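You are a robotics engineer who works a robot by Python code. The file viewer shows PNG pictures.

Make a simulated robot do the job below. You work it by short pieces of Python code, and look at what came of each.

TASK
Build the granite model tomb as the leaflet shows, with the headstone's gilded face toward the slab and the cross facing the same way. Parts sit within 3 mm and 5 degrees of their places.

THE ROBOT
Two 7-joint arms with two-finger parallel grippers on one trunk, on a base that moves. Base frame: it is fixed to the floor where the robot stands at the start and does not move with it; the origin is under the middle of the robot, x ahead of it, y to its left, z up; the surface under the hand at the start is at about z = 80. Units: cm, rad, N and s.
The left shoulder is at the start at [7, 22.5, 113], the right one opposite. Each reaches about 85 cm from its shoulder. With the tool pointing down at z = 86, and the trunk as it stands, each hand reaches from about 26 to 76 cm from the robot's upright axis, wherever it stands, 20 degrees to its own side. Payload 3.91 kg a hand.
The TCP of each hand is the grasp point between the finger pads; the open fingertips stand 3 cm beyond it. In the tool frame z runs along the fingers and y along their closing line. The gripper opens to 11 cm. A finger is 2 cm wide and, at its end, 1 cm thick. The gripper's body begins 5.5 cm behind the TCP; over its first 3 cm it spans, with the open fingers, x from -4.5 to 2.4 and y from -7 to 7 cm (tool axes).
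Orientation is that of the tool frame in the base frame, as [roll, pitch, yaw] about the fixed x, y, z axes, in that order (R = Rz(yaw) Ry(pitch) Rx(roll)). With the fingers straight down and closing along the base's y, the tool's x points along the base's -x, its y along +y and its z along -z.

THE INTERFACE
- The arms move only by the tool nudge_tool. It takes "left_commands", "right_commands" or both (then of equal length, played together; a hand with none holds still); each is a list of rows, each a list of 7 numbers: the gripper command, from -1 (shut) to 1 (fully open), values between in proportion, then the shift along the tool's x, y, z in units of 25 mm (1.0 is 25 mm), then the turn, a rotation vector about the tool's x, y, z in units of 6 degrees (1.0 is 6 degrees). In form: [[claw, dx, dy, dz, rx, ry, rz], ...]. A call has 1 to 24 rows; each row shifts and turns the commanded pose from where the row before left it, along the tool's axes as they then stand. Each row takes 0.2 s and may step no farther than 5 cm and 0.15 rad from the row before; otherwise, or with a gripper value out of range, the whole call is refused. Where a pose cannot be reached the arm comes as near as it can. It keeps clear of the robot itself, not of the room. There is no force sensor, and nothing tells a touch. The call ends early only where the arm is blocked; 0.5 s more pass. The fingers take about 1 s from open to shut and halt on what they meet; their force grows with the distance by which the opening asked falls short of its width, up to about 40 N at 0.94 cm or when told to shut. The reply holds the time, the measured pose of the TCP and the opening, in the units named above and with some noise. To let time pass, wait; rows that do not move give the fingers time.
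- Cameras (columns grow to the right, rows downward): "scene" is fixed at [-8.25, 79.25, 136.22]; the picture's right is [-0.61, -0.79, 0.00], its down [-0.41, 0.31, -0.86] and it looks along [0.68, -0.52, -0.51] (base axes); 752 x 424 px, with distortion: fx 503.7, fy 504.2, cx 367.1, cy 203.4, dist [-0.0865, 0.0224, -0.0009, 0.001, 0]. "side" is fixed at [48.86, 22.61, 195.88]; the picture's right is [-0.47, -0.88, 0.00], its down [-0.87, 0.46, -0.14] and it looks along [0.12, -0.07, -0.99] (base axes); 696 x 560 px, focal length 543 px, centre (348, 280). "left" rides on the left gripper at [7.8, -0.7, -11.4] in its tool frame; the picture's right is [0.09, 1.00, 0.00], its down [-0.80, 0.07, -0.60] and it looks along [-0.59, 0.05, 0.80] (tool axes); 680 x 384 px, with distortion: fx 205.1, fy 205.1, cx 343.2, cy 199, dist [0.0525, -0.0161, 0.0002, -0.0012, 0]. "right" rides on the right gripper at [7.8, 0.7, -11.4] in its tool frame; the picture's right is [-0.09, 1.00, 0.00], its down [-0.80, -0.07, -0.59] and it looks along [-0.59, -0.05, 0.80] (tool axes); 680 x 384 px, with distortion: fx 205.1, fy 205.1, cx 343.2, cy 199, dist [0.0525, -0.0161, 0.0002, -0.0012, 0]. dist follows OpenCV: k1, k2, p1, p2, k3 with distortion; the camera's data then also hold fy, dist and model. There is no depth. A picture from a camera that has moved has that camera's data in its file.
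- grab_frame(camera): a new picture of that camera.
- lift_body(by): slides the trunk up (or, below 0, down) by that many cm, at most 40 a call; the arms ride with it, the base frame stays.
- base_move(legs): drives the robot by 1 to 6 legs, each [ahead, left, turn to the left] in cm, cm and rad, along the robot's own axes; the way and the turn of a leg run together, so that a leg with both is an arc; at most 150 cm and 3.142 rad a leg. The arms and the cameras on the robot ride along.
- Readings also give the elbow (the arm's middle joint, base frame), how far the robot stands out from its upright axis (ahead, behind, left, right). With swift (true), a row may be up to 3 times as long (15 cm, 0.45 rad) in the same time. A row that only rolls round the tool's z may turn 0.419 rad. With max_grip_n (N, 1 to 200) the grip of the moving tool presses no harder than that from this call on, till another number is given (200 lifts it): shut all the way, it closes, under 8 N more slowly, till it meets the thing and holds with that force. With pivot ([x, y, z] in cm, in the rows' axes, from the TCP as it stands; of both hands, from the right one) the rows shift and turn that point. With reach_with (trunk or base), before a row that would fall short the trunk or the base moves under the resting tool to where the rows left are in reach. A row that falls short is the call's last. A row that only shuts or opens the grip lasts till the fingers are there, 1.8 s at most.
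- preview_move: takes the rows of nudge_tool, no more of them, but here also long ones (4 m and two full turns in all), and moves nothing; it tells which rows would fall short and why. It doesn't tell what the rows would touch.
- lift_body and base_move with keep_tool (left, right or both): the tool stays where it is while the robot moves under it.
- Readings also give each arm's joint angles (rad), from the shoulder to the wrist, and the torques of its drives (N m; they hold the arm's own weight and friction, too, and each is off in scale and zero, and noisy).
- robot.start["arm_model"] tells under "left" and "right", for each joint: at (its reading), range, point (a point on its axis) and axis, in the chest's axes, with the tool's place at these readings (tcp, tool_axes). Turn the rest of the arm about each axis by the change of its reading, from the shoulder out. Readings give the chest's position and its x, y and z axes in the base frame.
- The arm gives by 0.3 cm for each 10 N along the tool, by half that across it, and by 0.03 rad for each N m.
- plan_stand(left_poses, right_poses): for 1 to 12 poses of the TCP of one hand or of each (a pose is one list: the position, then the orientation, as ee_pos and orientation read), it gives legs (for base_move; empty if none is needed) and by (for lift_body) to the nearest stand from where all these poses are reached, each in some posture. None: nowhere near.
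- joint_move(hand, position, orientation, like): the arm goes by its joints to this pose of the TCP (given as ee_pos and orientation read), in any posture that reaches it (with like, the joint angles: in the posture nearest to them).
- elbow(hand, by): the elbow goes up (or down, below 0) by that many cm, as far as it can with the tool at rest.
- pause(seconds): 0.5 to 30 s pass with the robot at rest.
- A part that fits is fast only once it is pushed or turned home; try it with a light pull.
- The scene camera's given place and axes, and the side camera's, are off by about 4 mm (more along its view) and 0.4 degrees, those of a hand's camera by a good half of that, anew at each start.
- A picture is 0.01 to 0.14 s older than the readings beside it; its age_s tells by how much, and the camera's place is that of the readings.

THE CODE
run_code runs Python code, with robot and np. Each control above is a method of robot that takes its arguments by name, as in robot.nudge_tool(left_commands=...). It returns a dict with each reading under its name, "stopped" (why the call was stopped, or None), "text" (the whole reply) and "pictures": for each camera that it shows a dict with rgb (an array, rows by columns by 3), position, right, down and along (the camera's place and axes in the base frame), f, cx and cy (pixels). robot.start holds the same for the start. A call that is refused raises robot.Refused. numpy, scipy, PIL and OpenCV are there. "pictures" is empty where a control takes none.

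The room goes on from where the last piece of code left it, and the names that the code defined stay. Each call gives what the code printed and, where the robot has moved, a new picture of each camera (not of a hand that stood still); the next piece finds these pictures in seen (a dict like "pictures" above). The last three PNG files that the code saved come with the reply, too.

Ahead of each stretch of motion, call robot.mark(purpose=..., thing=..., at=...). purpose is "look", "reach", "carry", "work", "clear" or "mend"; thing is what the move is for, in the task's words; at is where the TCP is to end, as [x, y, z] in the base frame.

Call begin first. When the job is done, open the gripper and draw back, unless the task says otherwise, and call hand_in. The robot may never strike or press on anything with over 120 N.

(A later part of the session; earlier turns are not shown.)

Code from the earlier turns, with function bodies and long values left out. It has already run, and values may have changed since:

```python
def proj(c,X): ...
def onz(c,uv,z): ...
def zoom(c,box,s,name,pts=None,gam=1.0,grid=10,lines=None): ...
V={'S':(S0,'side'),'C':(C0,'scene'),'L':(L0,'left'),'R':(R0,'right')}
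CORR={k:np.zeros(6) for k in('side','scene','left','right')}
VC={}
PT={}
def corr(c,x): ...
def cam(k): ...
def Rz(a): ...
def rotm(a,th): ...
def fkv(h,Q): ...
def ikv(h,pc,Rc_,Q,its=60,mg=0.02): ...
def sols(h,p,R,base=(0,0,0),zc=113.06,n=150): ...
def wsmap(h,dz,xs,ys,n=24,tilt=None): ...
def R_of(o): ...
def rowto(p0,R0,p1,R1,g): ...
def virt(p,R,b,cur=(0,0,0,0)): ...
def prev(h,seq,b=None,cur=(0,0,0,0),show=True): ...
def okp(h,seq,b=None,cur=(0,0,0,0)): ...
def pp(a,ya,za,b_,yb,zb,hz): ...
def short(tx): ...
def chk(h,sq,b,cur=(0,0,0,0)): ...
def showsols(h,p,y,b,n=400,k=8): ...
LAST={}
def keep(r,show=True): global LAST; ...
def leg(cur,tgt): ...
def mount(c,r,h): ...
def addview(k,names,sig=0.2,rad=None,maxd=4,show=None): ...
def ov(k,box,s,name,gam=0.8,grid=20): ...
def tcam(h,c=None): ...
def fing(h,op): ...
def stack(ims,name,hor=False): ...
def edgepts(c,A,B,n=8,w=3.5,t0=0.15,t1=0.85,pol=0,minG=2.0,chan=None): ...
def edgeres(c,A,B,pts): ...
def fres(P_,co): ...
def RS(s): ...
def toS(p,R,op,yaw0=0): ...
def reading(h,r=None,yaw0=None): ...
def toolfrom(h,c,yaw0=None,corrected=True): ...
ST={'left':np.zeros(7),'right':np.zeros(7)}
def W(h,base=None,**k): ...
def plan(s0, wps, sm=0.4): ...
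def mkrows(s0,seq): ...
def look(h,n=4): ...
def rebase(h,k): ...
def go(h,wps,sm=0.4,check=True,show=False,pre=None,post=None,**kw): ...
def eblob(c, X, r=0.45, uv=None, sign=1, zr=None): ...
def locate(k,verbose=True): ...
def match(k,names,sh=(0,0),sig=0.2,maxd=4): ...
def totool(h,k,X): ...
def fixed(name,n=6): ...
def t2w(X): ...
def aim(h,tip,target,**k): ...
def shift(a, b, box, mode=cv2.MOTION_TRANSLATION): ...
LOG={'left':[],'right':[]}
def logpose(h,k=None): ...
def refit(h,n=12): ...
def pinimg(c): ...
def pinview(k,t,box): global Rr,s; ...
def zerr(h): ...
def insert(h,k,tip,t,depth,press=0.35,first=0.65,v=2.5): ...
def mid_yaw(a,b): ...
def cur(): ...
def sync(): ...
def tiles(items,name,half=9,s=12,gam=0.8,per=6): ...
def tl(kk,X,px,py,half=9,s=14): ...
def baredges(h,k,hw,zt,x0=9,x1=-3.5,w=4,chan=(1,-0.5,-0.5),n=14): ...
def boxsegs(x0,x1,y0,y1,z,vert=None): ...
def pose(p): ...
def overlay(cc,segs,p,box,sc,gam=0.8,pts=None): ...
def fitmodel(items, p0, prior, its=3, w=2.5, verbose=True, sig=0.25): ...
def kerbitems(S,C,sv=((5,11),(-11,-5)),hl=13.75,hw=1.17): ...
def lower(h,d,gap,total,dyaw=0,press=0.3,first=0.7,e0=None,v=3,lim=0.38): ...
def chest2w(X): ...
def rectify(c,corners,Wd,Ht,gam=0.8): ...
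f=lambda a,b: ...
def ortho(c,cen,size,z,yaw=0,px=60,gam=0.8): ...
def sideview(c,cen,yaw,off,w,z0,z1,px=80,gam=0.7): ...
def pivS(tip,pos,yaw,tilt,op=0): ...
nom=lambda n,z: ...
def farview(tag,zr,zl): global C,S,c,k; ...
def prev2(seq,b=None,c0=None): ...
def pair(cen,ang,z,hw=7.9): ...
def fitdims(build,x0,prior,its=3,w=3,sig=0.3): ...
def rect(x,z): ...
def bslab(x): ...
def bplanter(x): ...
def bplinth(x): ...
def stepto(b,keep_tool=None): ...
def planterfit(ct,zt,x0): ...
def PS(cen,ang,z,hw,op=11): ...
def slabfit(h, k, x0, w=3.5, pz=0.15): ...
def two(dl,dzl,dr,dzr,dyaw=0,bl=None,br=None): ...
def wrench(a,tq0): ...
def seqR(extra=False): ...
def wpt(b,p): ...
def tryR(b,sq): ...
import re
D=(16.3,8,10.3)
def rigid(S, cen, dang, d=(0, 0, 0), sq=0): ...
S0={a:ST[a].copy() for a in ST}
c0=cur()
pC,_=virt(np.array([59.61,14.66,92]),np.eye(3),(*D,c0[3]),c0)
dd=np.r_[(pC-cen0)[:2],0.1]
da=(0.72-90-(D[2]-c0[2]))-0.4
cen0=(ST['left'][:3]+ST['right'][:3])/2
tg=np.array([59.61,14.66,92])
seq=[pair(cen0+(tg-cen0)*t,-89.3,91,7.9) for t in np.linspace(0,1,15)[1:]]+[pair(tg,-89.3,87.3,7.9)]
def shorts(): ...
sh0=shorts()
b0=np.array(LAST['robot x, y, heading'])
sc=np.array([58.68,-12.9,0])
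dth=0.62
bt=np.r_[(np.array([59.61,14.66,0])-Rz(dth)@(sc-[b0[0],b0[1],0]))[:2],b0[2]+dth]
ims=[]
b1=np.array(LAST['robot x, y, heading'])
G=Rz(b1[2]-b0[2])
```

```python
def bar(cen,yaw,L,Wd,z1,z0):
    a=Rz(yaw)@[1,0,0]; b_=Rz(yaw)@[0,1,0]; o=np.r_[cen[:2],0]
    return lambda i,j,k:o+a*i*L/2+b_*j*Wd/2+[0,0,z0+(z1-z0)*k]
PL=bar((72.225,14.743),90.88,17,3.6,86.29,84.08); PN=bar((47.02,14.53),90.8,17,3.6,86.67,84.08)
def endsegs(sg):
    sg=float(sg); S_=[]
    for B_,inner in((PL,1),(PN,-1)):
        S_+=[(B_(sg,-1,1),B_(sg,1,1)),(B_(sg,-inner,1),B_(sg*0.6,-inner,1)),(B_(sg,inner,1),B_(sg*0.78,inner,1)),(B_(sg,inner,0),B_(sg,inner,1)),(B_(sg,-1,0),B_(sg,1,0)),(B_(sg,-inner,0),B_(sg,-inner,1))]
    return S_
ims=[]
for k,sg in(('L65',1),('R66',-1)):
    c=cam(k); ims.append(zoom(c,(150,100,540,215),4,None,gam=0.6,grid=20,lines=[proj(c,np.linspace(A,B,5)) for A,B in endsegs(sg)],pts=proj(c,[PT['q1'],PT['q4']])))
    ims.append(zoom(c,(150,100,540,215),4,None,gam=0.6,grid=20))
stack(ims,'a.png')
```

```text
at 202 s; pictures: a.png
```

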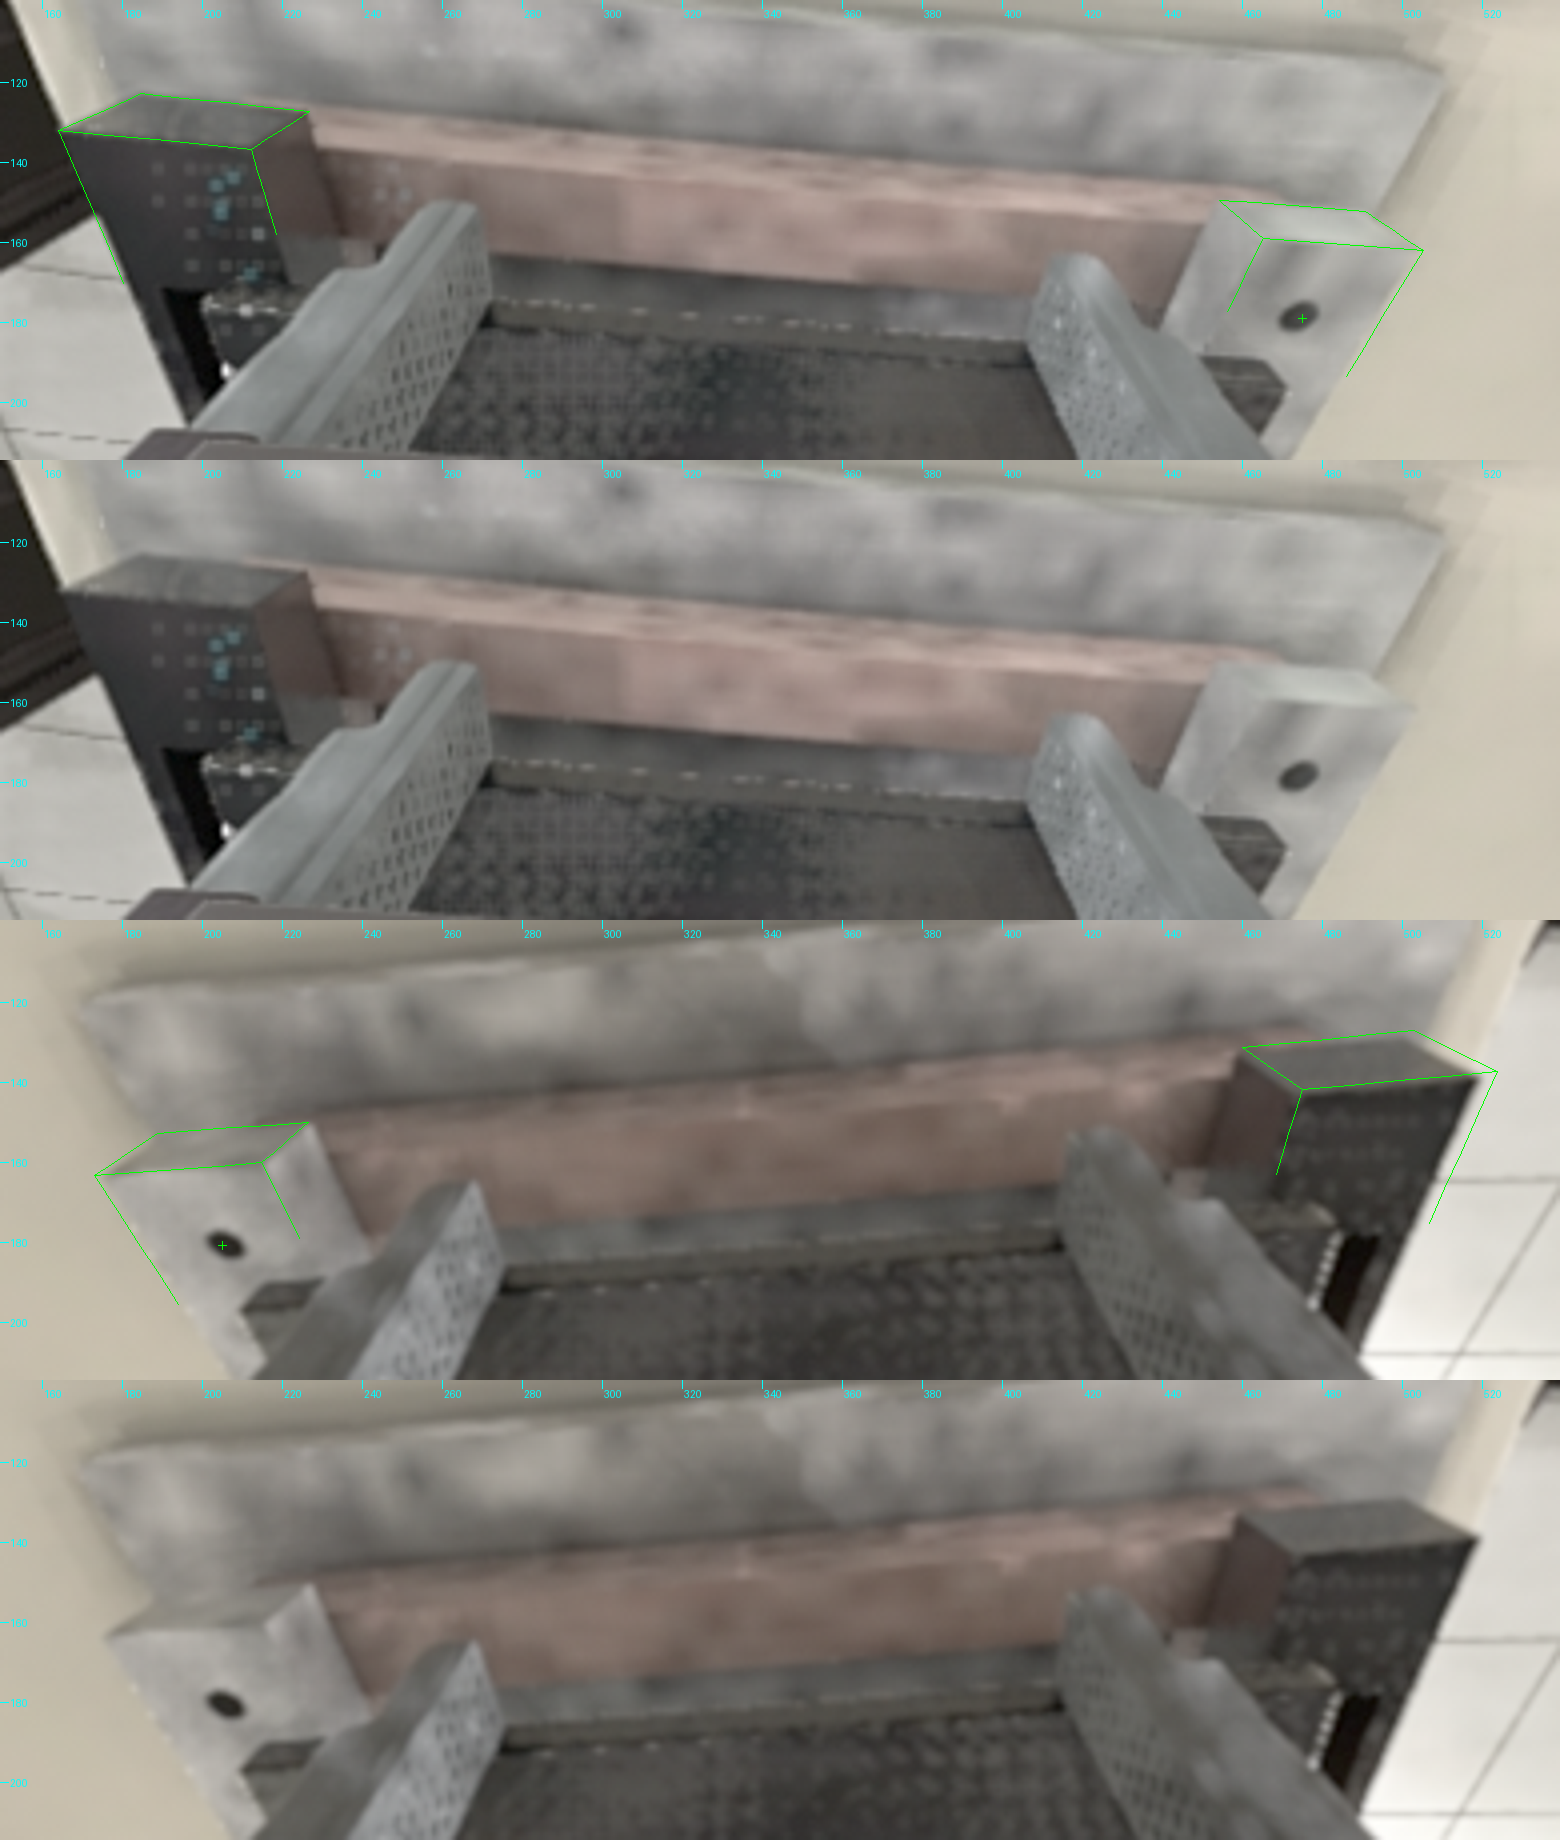

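```python
def gapfit(kl,kr,Wd=3.45):
    def bb(x):
        global PL,PN
        PL=bar((72.225,14.743),90.88,x[13],x[12],86.29,84.08); PN=bar((47.02,14.53),90.8,x[13],x[12],86.67,84.08); it=[]
        for k,sg,o in((kl,1,0),(kr,-1,6)):
            c=corr(V[k][0],CORR[V[k][1]]+x[o:o+6]); S_=endsegs(sg)
            for i,(A,B) in enumerate(S_):
                if i in(5,11,3,9): kk=dict(n=4,minG=2.5,t0=0.2,t1=0.8)
                else: kk=dict(n=6,minG=2.5)
                it.append((c,A,B,kk))
        return it
    x=fitdims(bb,np.r_[np.zeros(12),Wd,17],[.004]*3+[.15]*3+[.004]*3+[.15]*3+[.2,.1],w=3.5,its=4)
    VC[kl]=x[:6]; VC[kr]=x[6:12]; ims=[]
    for k,sg in((kl,1),(kr,-1)):
        c=cam(k); ims.append(zoom(c,(130,80,560,215),3,None,gam=0.6,grid=20,lines=[proj(c,np.linspace(A,B,5)) for A,B in endsegs(sg)],pts=proj(c,[PT['q1'],PT['q4']])))
    stack(ims,'a.png'); return x
x=gapfit('L65','R66')
SF={'left':(-1.195,0.08,2.245),'right':(-1.2,-0.16,2.47)}
def slabnow(kl,kr):
    P_={}
    for a,k in(('left',kl),('right',kr)):
        s=toolfrom(a,cam(k)); P_[a]=s[:3]+RS(s)@(np.array(SF[a])+[0,0,1]); print(a,s.round(2),'edge mid bottom',P_[a].round(2))
    d=P_['left']-P_['right']; c=(P_['left']+P_['right'])/2; print('centre',c.round(2),'yaw',np.degrees(np.arctan2(d[1],d[0]))-90,'width',np.linalg.norm(d)); return P_
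P_=slabnow('L65','R66')
print(np.mean([PT[n] for n in('hNR','hNL','hFR','hFL')],0))
```

```text
fit [-0.003  0.003 -0.    -0.027 -0.006 -0.062 -0.001  0.002 -0.002  0.007 -0.014 -0.244  3.522 16.972] sd [0.   0.   0.   0.08 0.08 0.03 0.   0.   0.   0.07 0.07 0.03 0.01 0.1 ]
   ['6:-0.1', '6:-0.0', '6:0.2', '3:-0.6', '4:-0.1', '4:-0.0', '6:-0.1', '5:-0.0', '6:-0.5', '4:0.4', '6:-0.2', '4:0.0', '6:0.1', '6:-0.0', '4:-0.1', '4:0.1', '4:0.1', '4:0.1', '6:0.2', '6:0.1', '1:-0.1', '4:-0.0', '6:0.0', '4:-0.1']
left [ 59.33  22.44  91.98 -89.12   0.77  -0.03  10.86] edge mid bottom [59.43 21.29 88.72]
right [59.57  6.54 91.97 91.06 -0.49  0.19 10.96] edge mid bottom [59.7   7.71 88.49]
centre [59.56 14.5  88.6 ] yaw 1.1338443451120526 width 13.579089415974313
[59.607 14.673 81.274]
at 202 s; pictures: a.png
```

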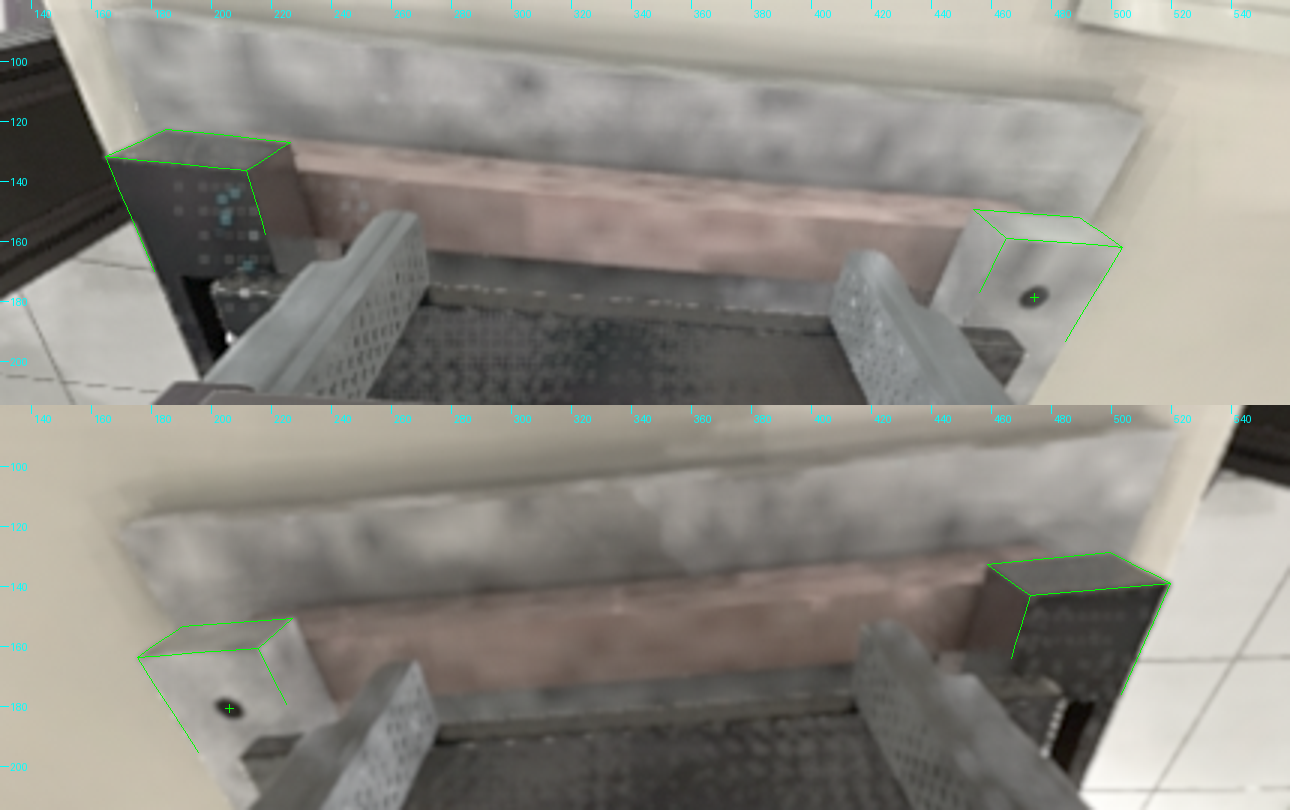

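```python
S0={a:ST[a].copy() for a in ST}; cen0=(ST['left'][:3]+ST['right'][:3])/2
r=go('both',[(rigid(S0,cen0,-0.2,(0.06,0.16,-0.8)),2),(rigid(S0,cen0,-0.2,(0.06,0.16,-1.45)),2)])
kl=look('left'); kr=look('right'); ims=[]
for a,k in(('left',kl),('right',kr)):
    x_,im=slabfit(a,k,SF[a],w=2.5); ims.append(im)
stack(ims,'b.png')
x=gapfit(kl,kr,3.52); P_=slabnow(kl,kr); print(kl,kr)
```

```text
left rows 6 t 203.2 cmd [ 59.53  21.85  90.95 -89.57  -1.2    0.01  11.  ] read-cmd [-0.22  0.86 -0.6   0.27  1.94  0.15 -0.14] q [ 1.82  0.29 -2.16  1.73 -1.04  0.15  1.25] tq [16.57, -6.32, 17.99, 0.5, 6.64, 1.58, 0.18]
right rows 6 t 203.2 cmd [59.58  8.2  90.83 90.43  1.2  -0.01 11.  ] read-cmd [-0.06 -1.44 -0.44  0.31 -1.72  0.21 -0.04] q [ 1.67  0.47 -1.96  1.83 -1.23 -0.    1.5 ] tq [17.35, -6.59, 17.49, -0.36, 6.67, 0.33, 0.09]
fit [-1.15   0.048  2.22  -0.059 -0.008] sd [0.01 0.04 0.01 0.19 0.29]
   ['5:-1.0', '3:-0.1', '3:-0.0', '2:0.0', '4:0.0', '4:-0.0', '3:-0.1']
fit [-1.131 -0.068  2.412  0.071 -0.018] sd [0.01 0.04 0.01 0.19 0.29]
   ['6:-1.1', '4:-0.3', '4:0.0', '3:-0.0', '3:0.1', '4:-0.0', '1:-0.1']
fit [-0.003 -0.    -0.001  0.054 -0.15  -0.064 -0.002  0.001 -0.002  0.086 -0.053 -0.184  3.529 16.942] sd [0.   0.   0.   0.06 0.08 0.04 0.   0.   0.   0.06 0.07 0.04 0.01 0.11]
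   ['6:-0.1', '6:-0.0', '5:0.1', '4:-0.4', '6:-0.0', '3:0.0', '6:-0.2', '5:-0.1', '6:-0.3', '3:-0.0', '6:-0.0', '3:0.1', '6:0.1', '6:-0.1', '5:-0.2', '4:0.2', '4:0.1', '4:0.1', '6:0.0', '6:0.0', '2:-0.3', '4:0.1', '6:-0.1', '4:-0.0']
left [ 59.43  22.78  90.42 -89.27   0.55   0.14  10.86] edge mid bottom [59.52 21.62 87.16]
right [59.56  6.58 90.54 90.94 -0.51  0.14 10.96] edge mid bottom [59.69  7.76 87.06]
centre [59.6  14.69 87.11] yaw 0.7191381903673459 width 13.863852846505544
L67 R68
at 203 s; pictures: scene, right, left, side, b.png, a.png
```

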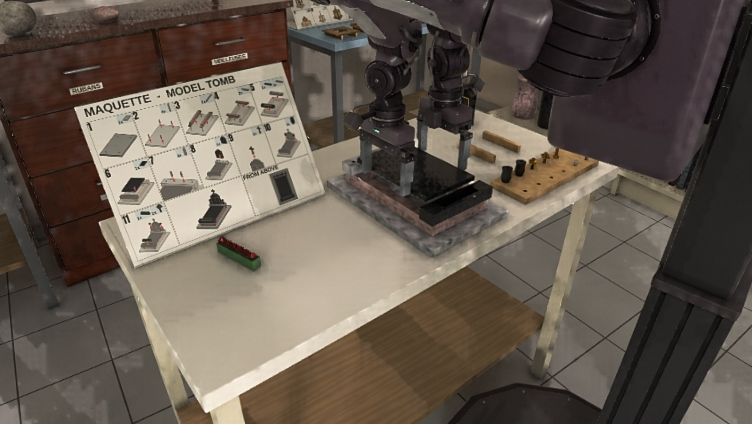

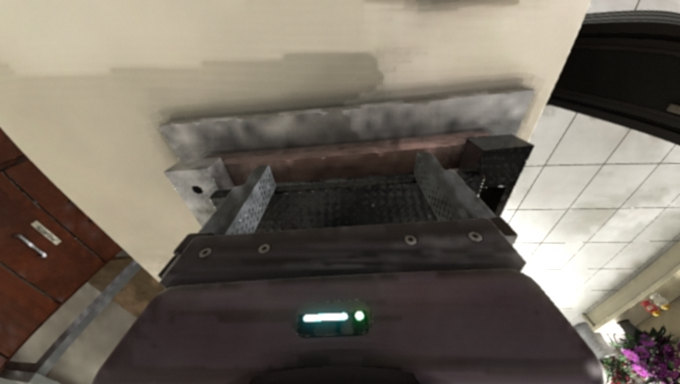

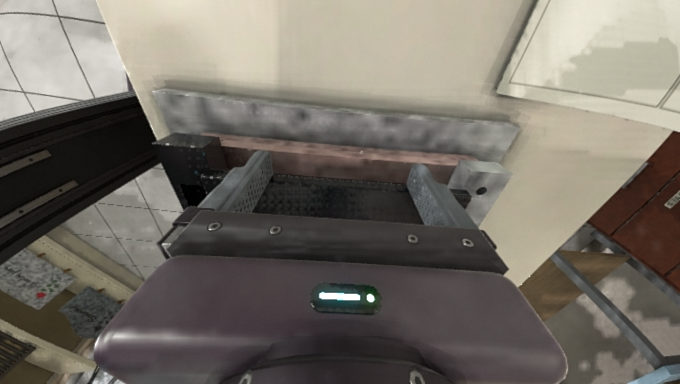

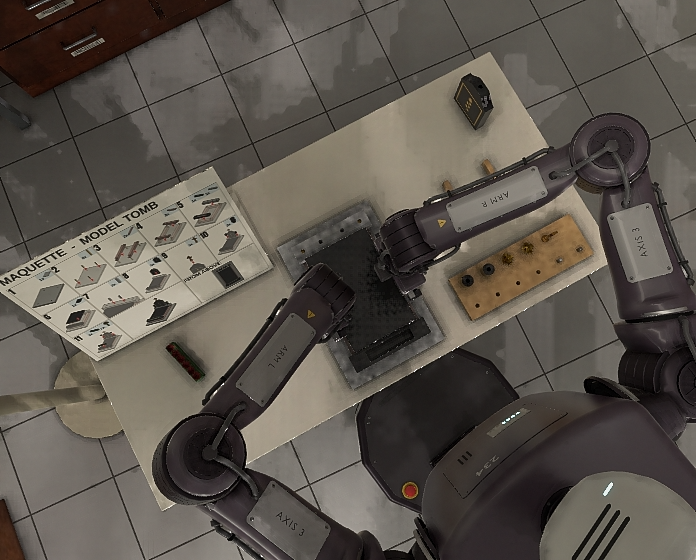

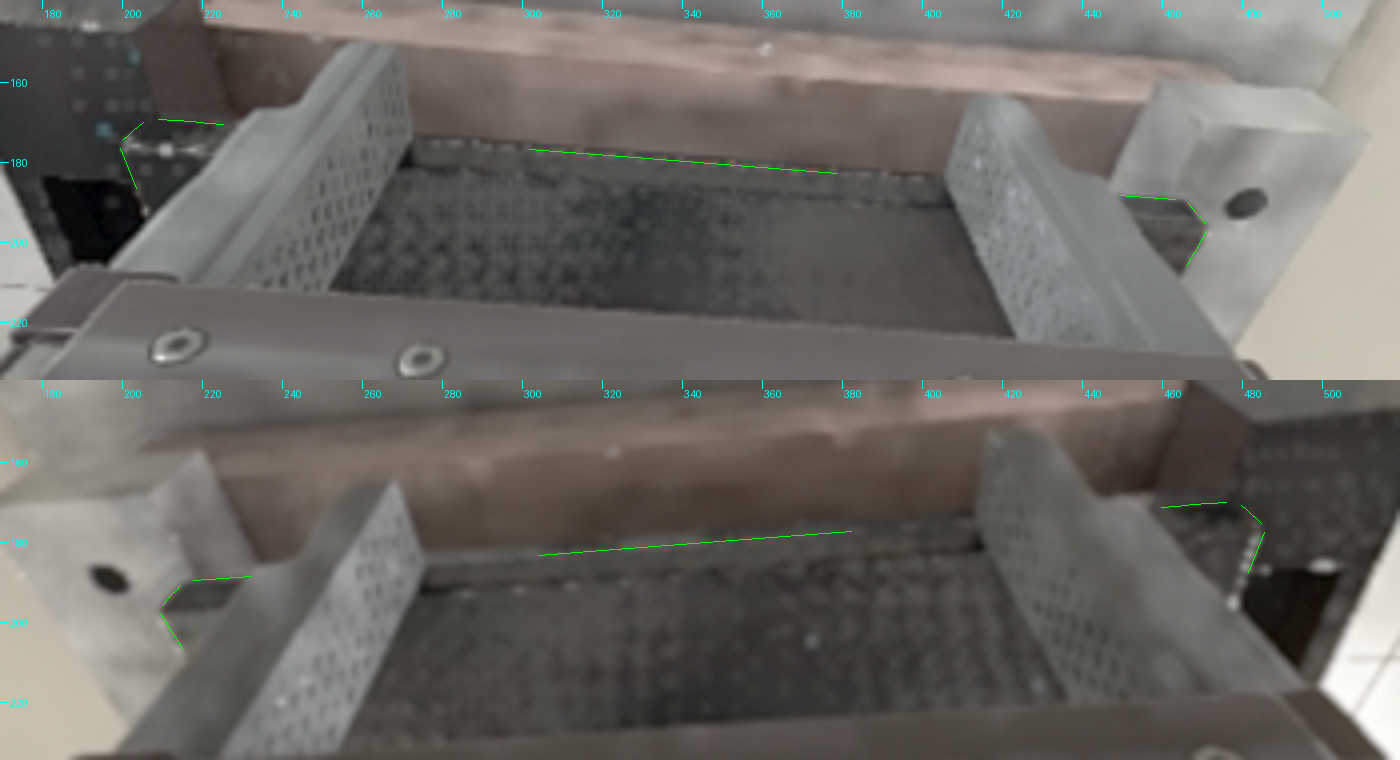

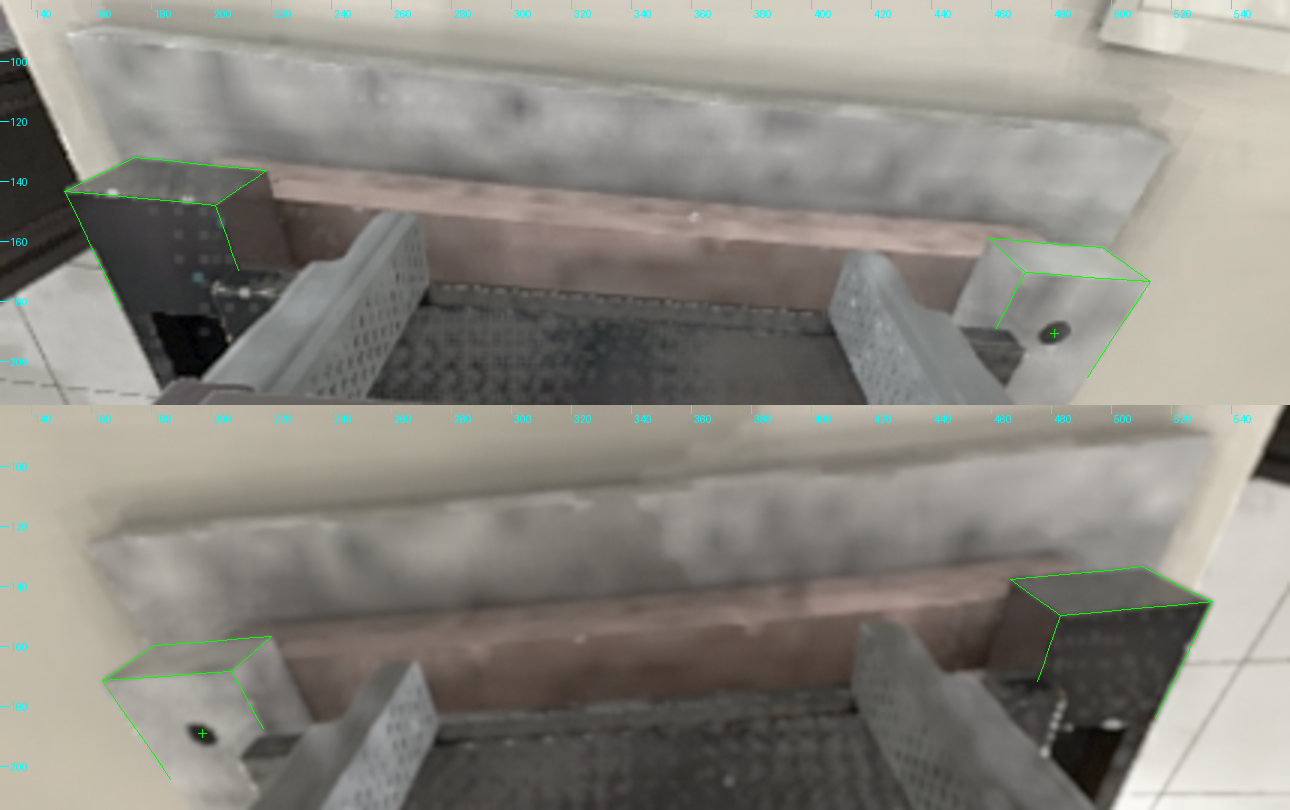

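```python
S0={a:ST[a].copy() for a in ST}; cen0=(ST['left'][:3]+ST['right'][:3])/2
e0={a:zerr(a) for a in ST}
r=go('both',[(rigid(S0,cen0,0,(0.0,-0.02,-1.3)),2)])
e={a:zerr(a)-e0[a] for a in ST}; print(e)
if max(e[a][2] for a in e)>0.3: raise RuntimeError('caught')
r=go('both',[(rigid(S0,cen0,0,(0.0,-0.02,-3.27)),2)])
e={a:zerr(a)-e0[a] for a in ST}; print(e)
kl=look('left'); kr=look('right'); ims=[]
for a,k in(('left',kl),('right',kr)):
    x_,im=slabfit(a,k,SF[a],w=3); ims.append(im)
stack(ims,'b.png')
x=gapfit(kl,kr,3.52); P_=slabnow(kl,kr); print(kl,kr)
```

```text
left rows 6 t 204.8 cmd [ 59.53  21.83  89.65 -89.57  -1.2    0.01  11.  ] read-cmd [-0.11  0.95 -0.6   0.1   2.11  0.26 -0.14] q [ 1.79  0.28 -2.17  1.7  -1.03  0.13  1.23] tq [17.19, -5.96, 18.24, 0.81, 6.54, 1.31, 0.3]
right rows 6 t 204.8 cmd [59.58  8.18 89.53 90.43  1.2  -0.01 11.  ] read-cmd [-0.08 -1.27 -0.41 -0.04 -1.95  0.44 -0.04] q [ 1.64  0.46 -1.97  1.8  -1.21 -0.02  1.5 ] tq [17.11, -6.36, 17.25, 1.06, 6.37, 0.57, 0.06]
{'left': array([ 0.049,  0.17 , -0.013]), 'right': array([-0.035,  0.142,  0.076])}
left rows 7 t 206.4 cmd [ 59.53  21.83  87.68 -89.57  -1.2    0.01  11.  ] read-cmd [-0.13  0.82 -0.07  0.04  1.95 -0.09 -0.14] q [ 1.75  0.27 -2.18  1.68 -1.    0.11  1.22] tq [13.39, -7.44, 16.32, 2.11, 6.45, 1.99, 0.13]
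right rows 7 t 206.4 cmd [59.58  8.18 87.56 90.43  1.2  -0.01 11.  ] read-cmd [-0.11 -1.52  0.1   0.08 -1.66  0.04 -0.04] q [ 1.61  0.45 -1.99  1.78 -1.18 -0.05  1.48] tq [14.95, -7.57, 15.98, -0.56, 7.16, 0.04, 0.08]
{'left': array([0.064, 0.086, 0.512]), 'right': array([-0.06 , -0.024,  0.594])}
fit [-1.203  0.095  2.409 -0.114 -0.017] sd [0.01 0.05 0.02 0.19 0.29]
   ['10:-0.3', '3:-0.1', '1:-0.0', '2:0.0', '4:-0.3', '4:-0.2', '3:-0.2']
fit [-1.176 -0.11   2.378 -0.074 -0.012] sd [0.02 0.05 0.01 0.2  0.29]
   ['-', '2:-0.1', '4:0.0', '2:-0.0', '3:0.1', '3:0.0', '-']
fit [-0.006  0.001 -0.003  0.011 -0.071  0.031  0.004  0.003 -0.002 -0.016 -0.093 -0.024  3.572 16.974] sd [0.   0.   0.   0.05 0.08 0.03 0.   0.   0.   0.06 0.07 0.03 0.01 0.1 ]
   ['6:-0.1', '6:0.1', '6:-0.0', '4:0.2', '6:-0.1', '4:-0.2', '6:-0.4', '5:0.1', '6:-0.3', '4:0.3', '6:-0.1', '4:0.2', '6:-0.0', '6:-0.2', '6:0.0', '2:0.2', '6:0.2', '4:0.0', '6:-0.1', '6:0.1', '6:-0.0', '4:-0.1', '5:0.3', '4:-0.1']
left [ 59.45  22.82  87.63 -89.4    0.45  -0.17  10.86] edge mid bottom [59.56 21.65 84.38]
right [59.57  6.58 87.72 90.81 -0.73  0.02 10.96] edge mid bottom [59.71  7.74 84.23]
centre [59.63 14.7  84.31] yaw 0.6366267557360885 width 13.907886709596424
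L69 R70
at 206 s; pictures: scene, right, left, side, b.png, a.png
```

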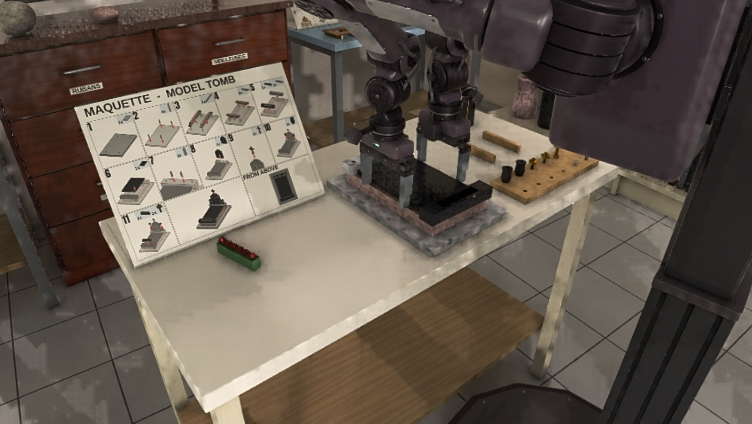

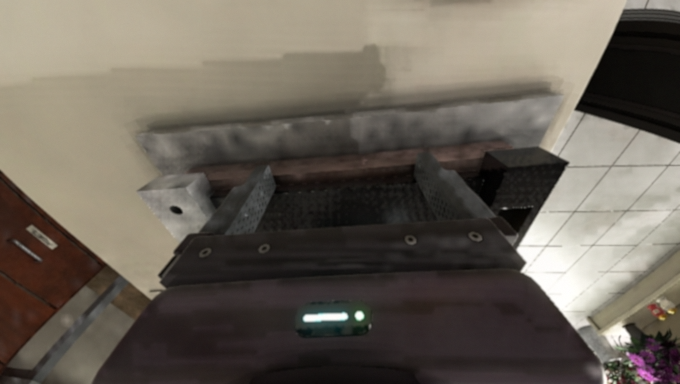

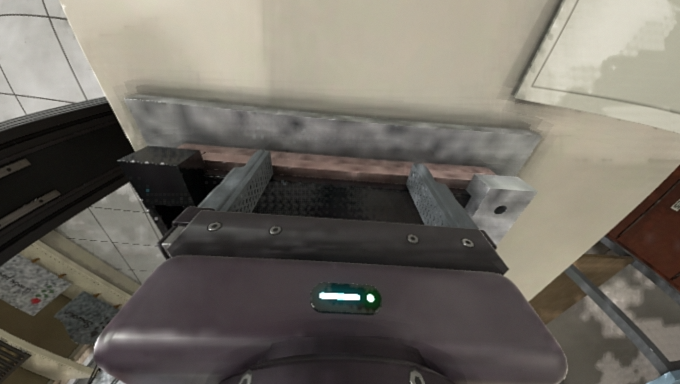

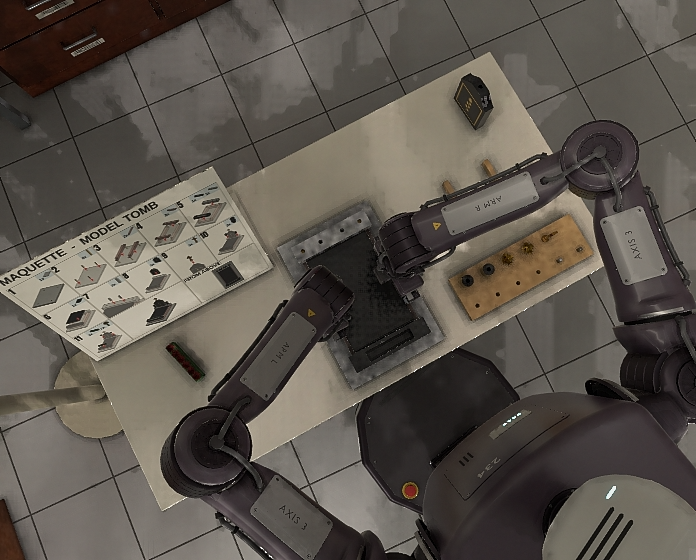

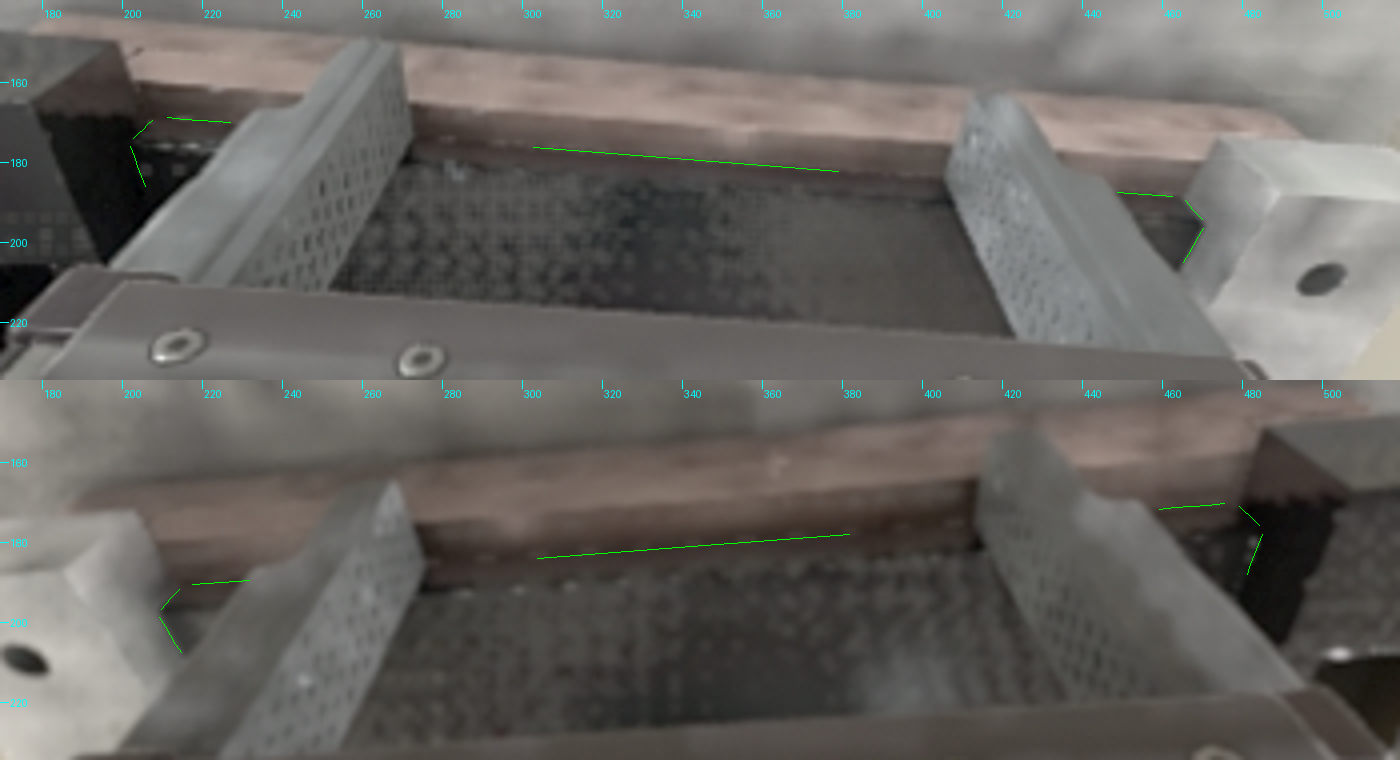

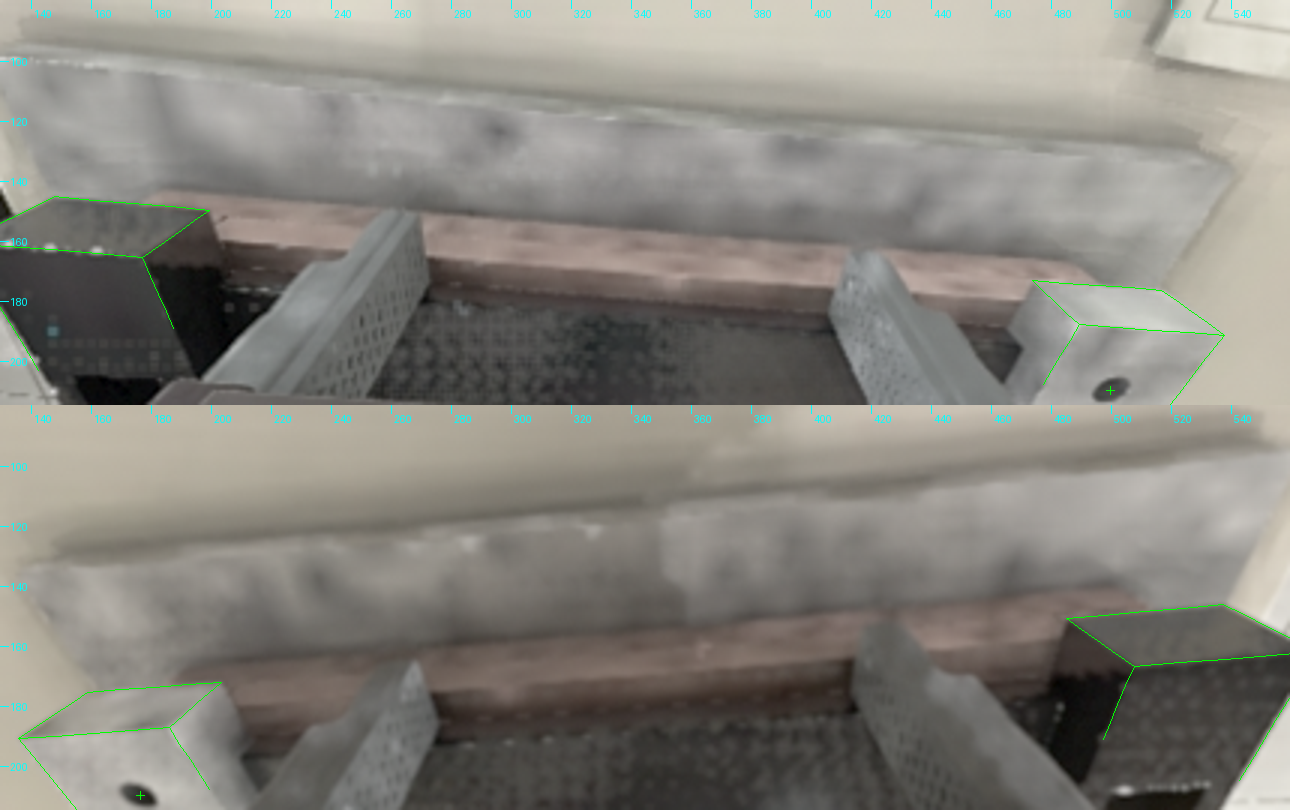

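```python
robot.mark(purpose='clear',thing='slab',at=[59.6,5.5,92.5])
S0={a:ST[a].copy() for a in ST}; cen0=(ST['left'][:3]+ST['right'][:3])/2
def lev(s): s=s.copy(); s[4:6]=0; s[11:13]=0; return s
r=go('both',[(lev(rigid(S0,cen0,0,(0,0,0.1),-1.6)),2),(lev(rigid(S0,cen0,0,(0,0,1.0),-2.2)),4),(lev(rigid(S0,cen0,0,(0,0,4.8),-2.8)),8)])
kl=look('left'); kr=look('right'); x=gapfit(kl,kr,3.55); print(kl,kr)
for a,k in(('left',kl),('right',kr)): LOG[a]=[]; logpose(a); logpose(a,k); print(a,(toolfrom(a,cam(k))-ST[a]).round(2))
cs=fixed('side'); cn=fixed('scene')
tiles([(cs,PT['dw1']),(cs,PT['dw2']),(cs,PT['v1']),(cs,PT['v2']),(cn,PT['dw1']),(cn,PT['dw2'])],'b.png')
```

```text
left rows 10 t 209.4 cmd [ 59.52  24.63  92.48 -89.57   0.     0.    11.  ] read-cmd [-0.23 -0.43  0.01 -0.01  0.17  0.09 -0.14] q [ 1.85  0.35 -2.16  1.76 -1.04  0.17  1.21] tq [14.96, -0.28, 7.07, -1.5, -0.14, 0.12, 0.0]
right rows 10 t 209.4 cmd [59.58  5.38 92.36 90.43  0.    0.   11.  ] read-cmd [ 0.06 -0.41  0.11  0.08  0.06 -0.26 -0.04] q [ 1.69  0.55 -1.94  1.89 -1.24 -0.01  1.49] tq [14.26, 0.64, 7.18, -1.2, -0.04, -0.09, -0.06]
fit [ 0.     0.001 -0.    -0.036 -0.102 -0.173 -0.001 -0.001 -0.002  0.055  0.054 -0.287  3.52  16.961] sd [0.   0.   0.   0.07 0.08 0.03 0.   0.   0.   0.07 0.07 0.03 0.01 0.11]
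   ['5:-0.1', '6:-0.1', '5:0.0', '3:0.2', '6:0.0', '3:-0.1', '6:-0.0', '6:0.1', '6:-0.3', '3:0.1', '6:-0.0', '4:0.0', '6:-0.1', '4:-0.3', '5:0.1', '4:0.1', '3:0.2', '4:-0.1', '6:0.1', '6:0.0', '5:0.1', '4:-0.1', '6:0.2', '4:-0.1']
L71 R72
left [-0.1  -0.22  0.06  0.13  0.06 -0.09 -0.14]
right [-0.1  -0.55  0.23  0.31  0.1  -0.36 -0.04]
at 209 s; pictures: scene, right, left, side, a.png, b.png
```

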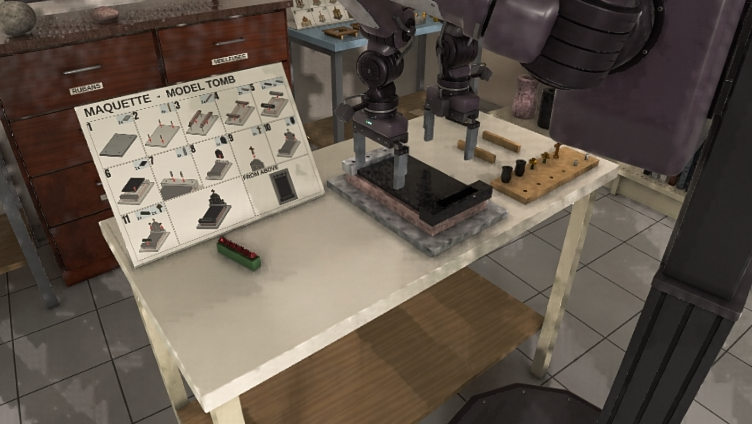

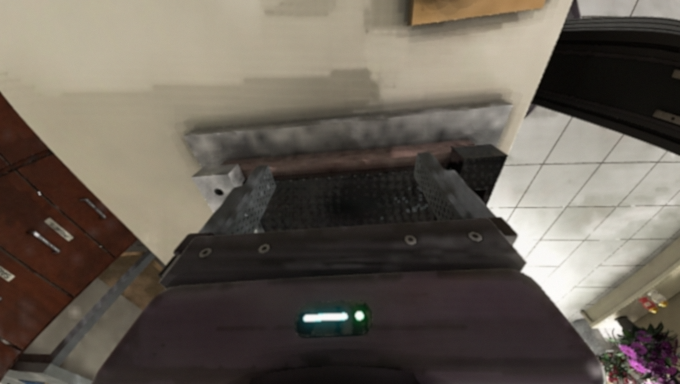

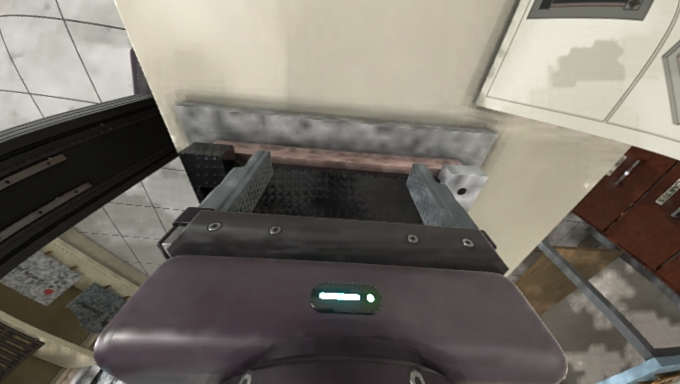

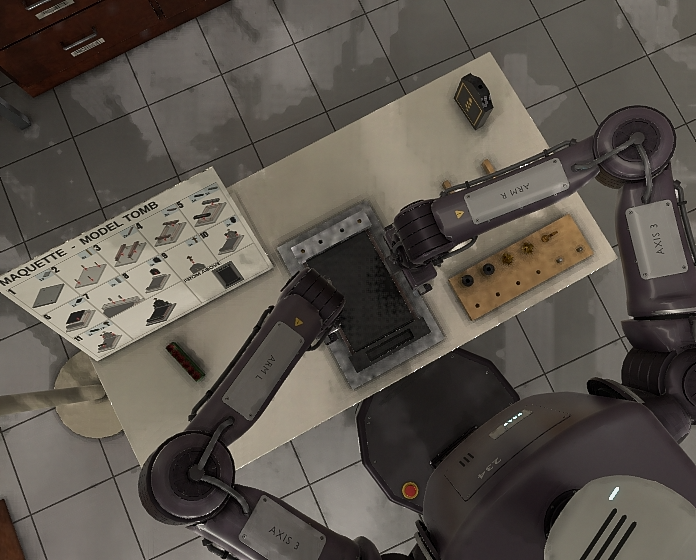

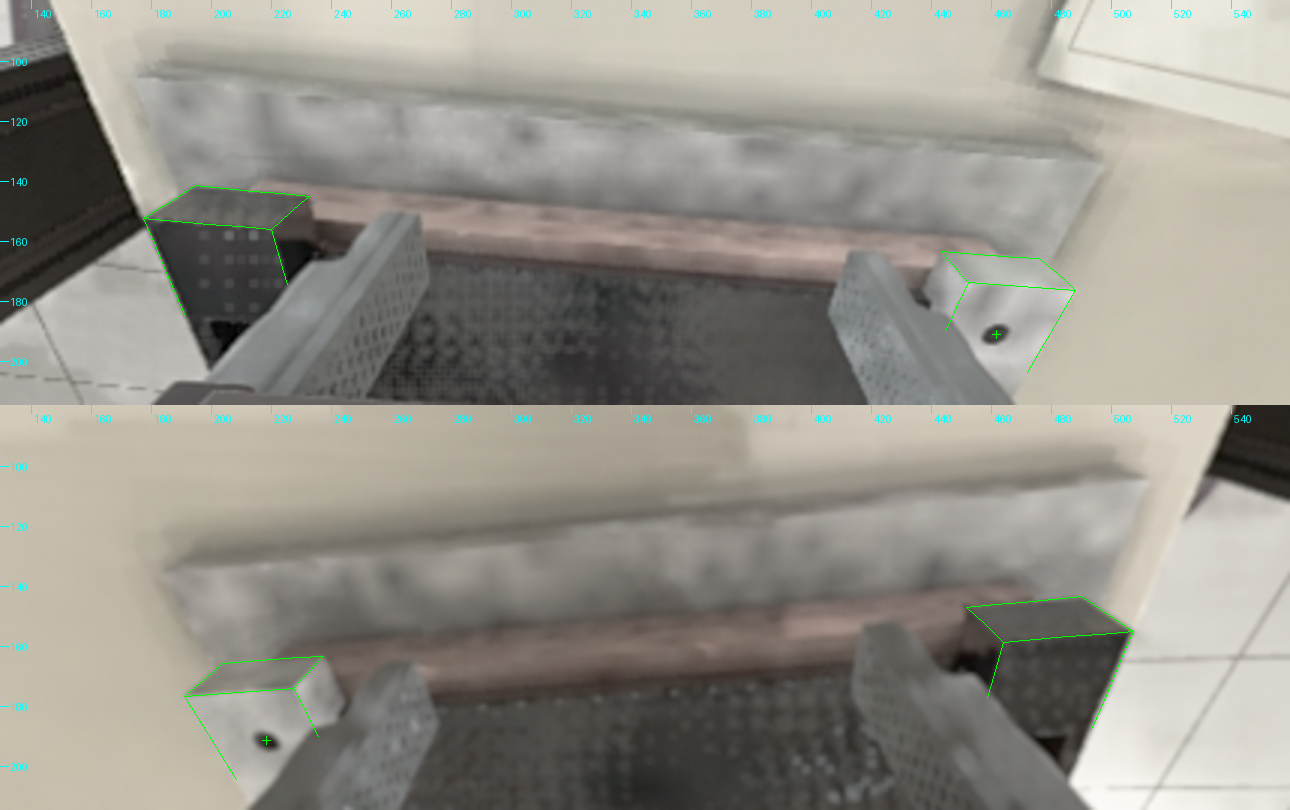

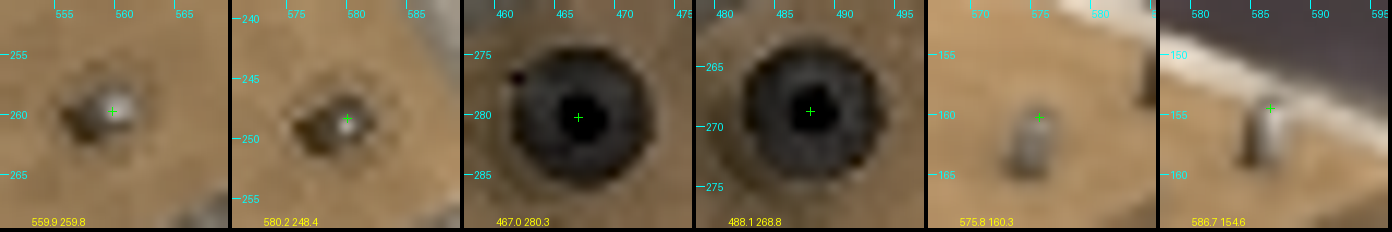

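```python
SL=bar((59.61,14.67),0.75,21.25,13.8,85.1,84.1); ims=[]
for k,sg in(('L71',1),('R72',-1)):
    c=cam(k); ims.append(zoom(c,(215,140,475,200),5,None,gam=0.5,grid=20,lines=[proj(c,np.linspace(SL(-.3,sg,1),SL(-.1,sg,1),3)),proj(c,np.linspace(SL(.1,sg,0),SL(.3,sg,0),3))]))
segs=[(SL(-1,1,1),SL(1,1,1)),(SL(-1,-1,1),SL(1,-1,1)),(SL(-1,1,0),SL(1,1,0))]
ims.append(zoom(cn,(330,140,510,260),7,None,gam=0.6,grid=20,lines=[proj(cn,np.linspace(A+(B-A)*0.1,A+(B-A)*0.3,3)) for A,B in segs]))
stack(ims,'a.png')
for k,sg in(('L71',1),('R72',-1)):
    c=cam(k); E=edgepts(c,SL(-.5,sg,1),SL(.5,sg,1),n=10,w=2.5,chan=[1,-0.5,-0.5],minG=0.5); X=onz(c,np.array([e[1] for e in E]),85.1); print(k,((X-[59.61,14.67,0])@Rz(0.75))[:,1].round(2))
def gi(c): return c
zoom(cs,(160,335,210,390),14,'b.png',gam=0.7)
zoom(cn,(205,225,275,280),12,'c.png',gam=0.7)
```

```text
L71 [7.06 6.97 6.97 7.04 7.02 6.97 7.02 7.06]
R72 [-6.93 -6.84 -6.96 -6.78 -6.96 -6.93 -6.78 -6.93 -6.78]
at 209 s; pictures: a.png, b.png, c.png
```

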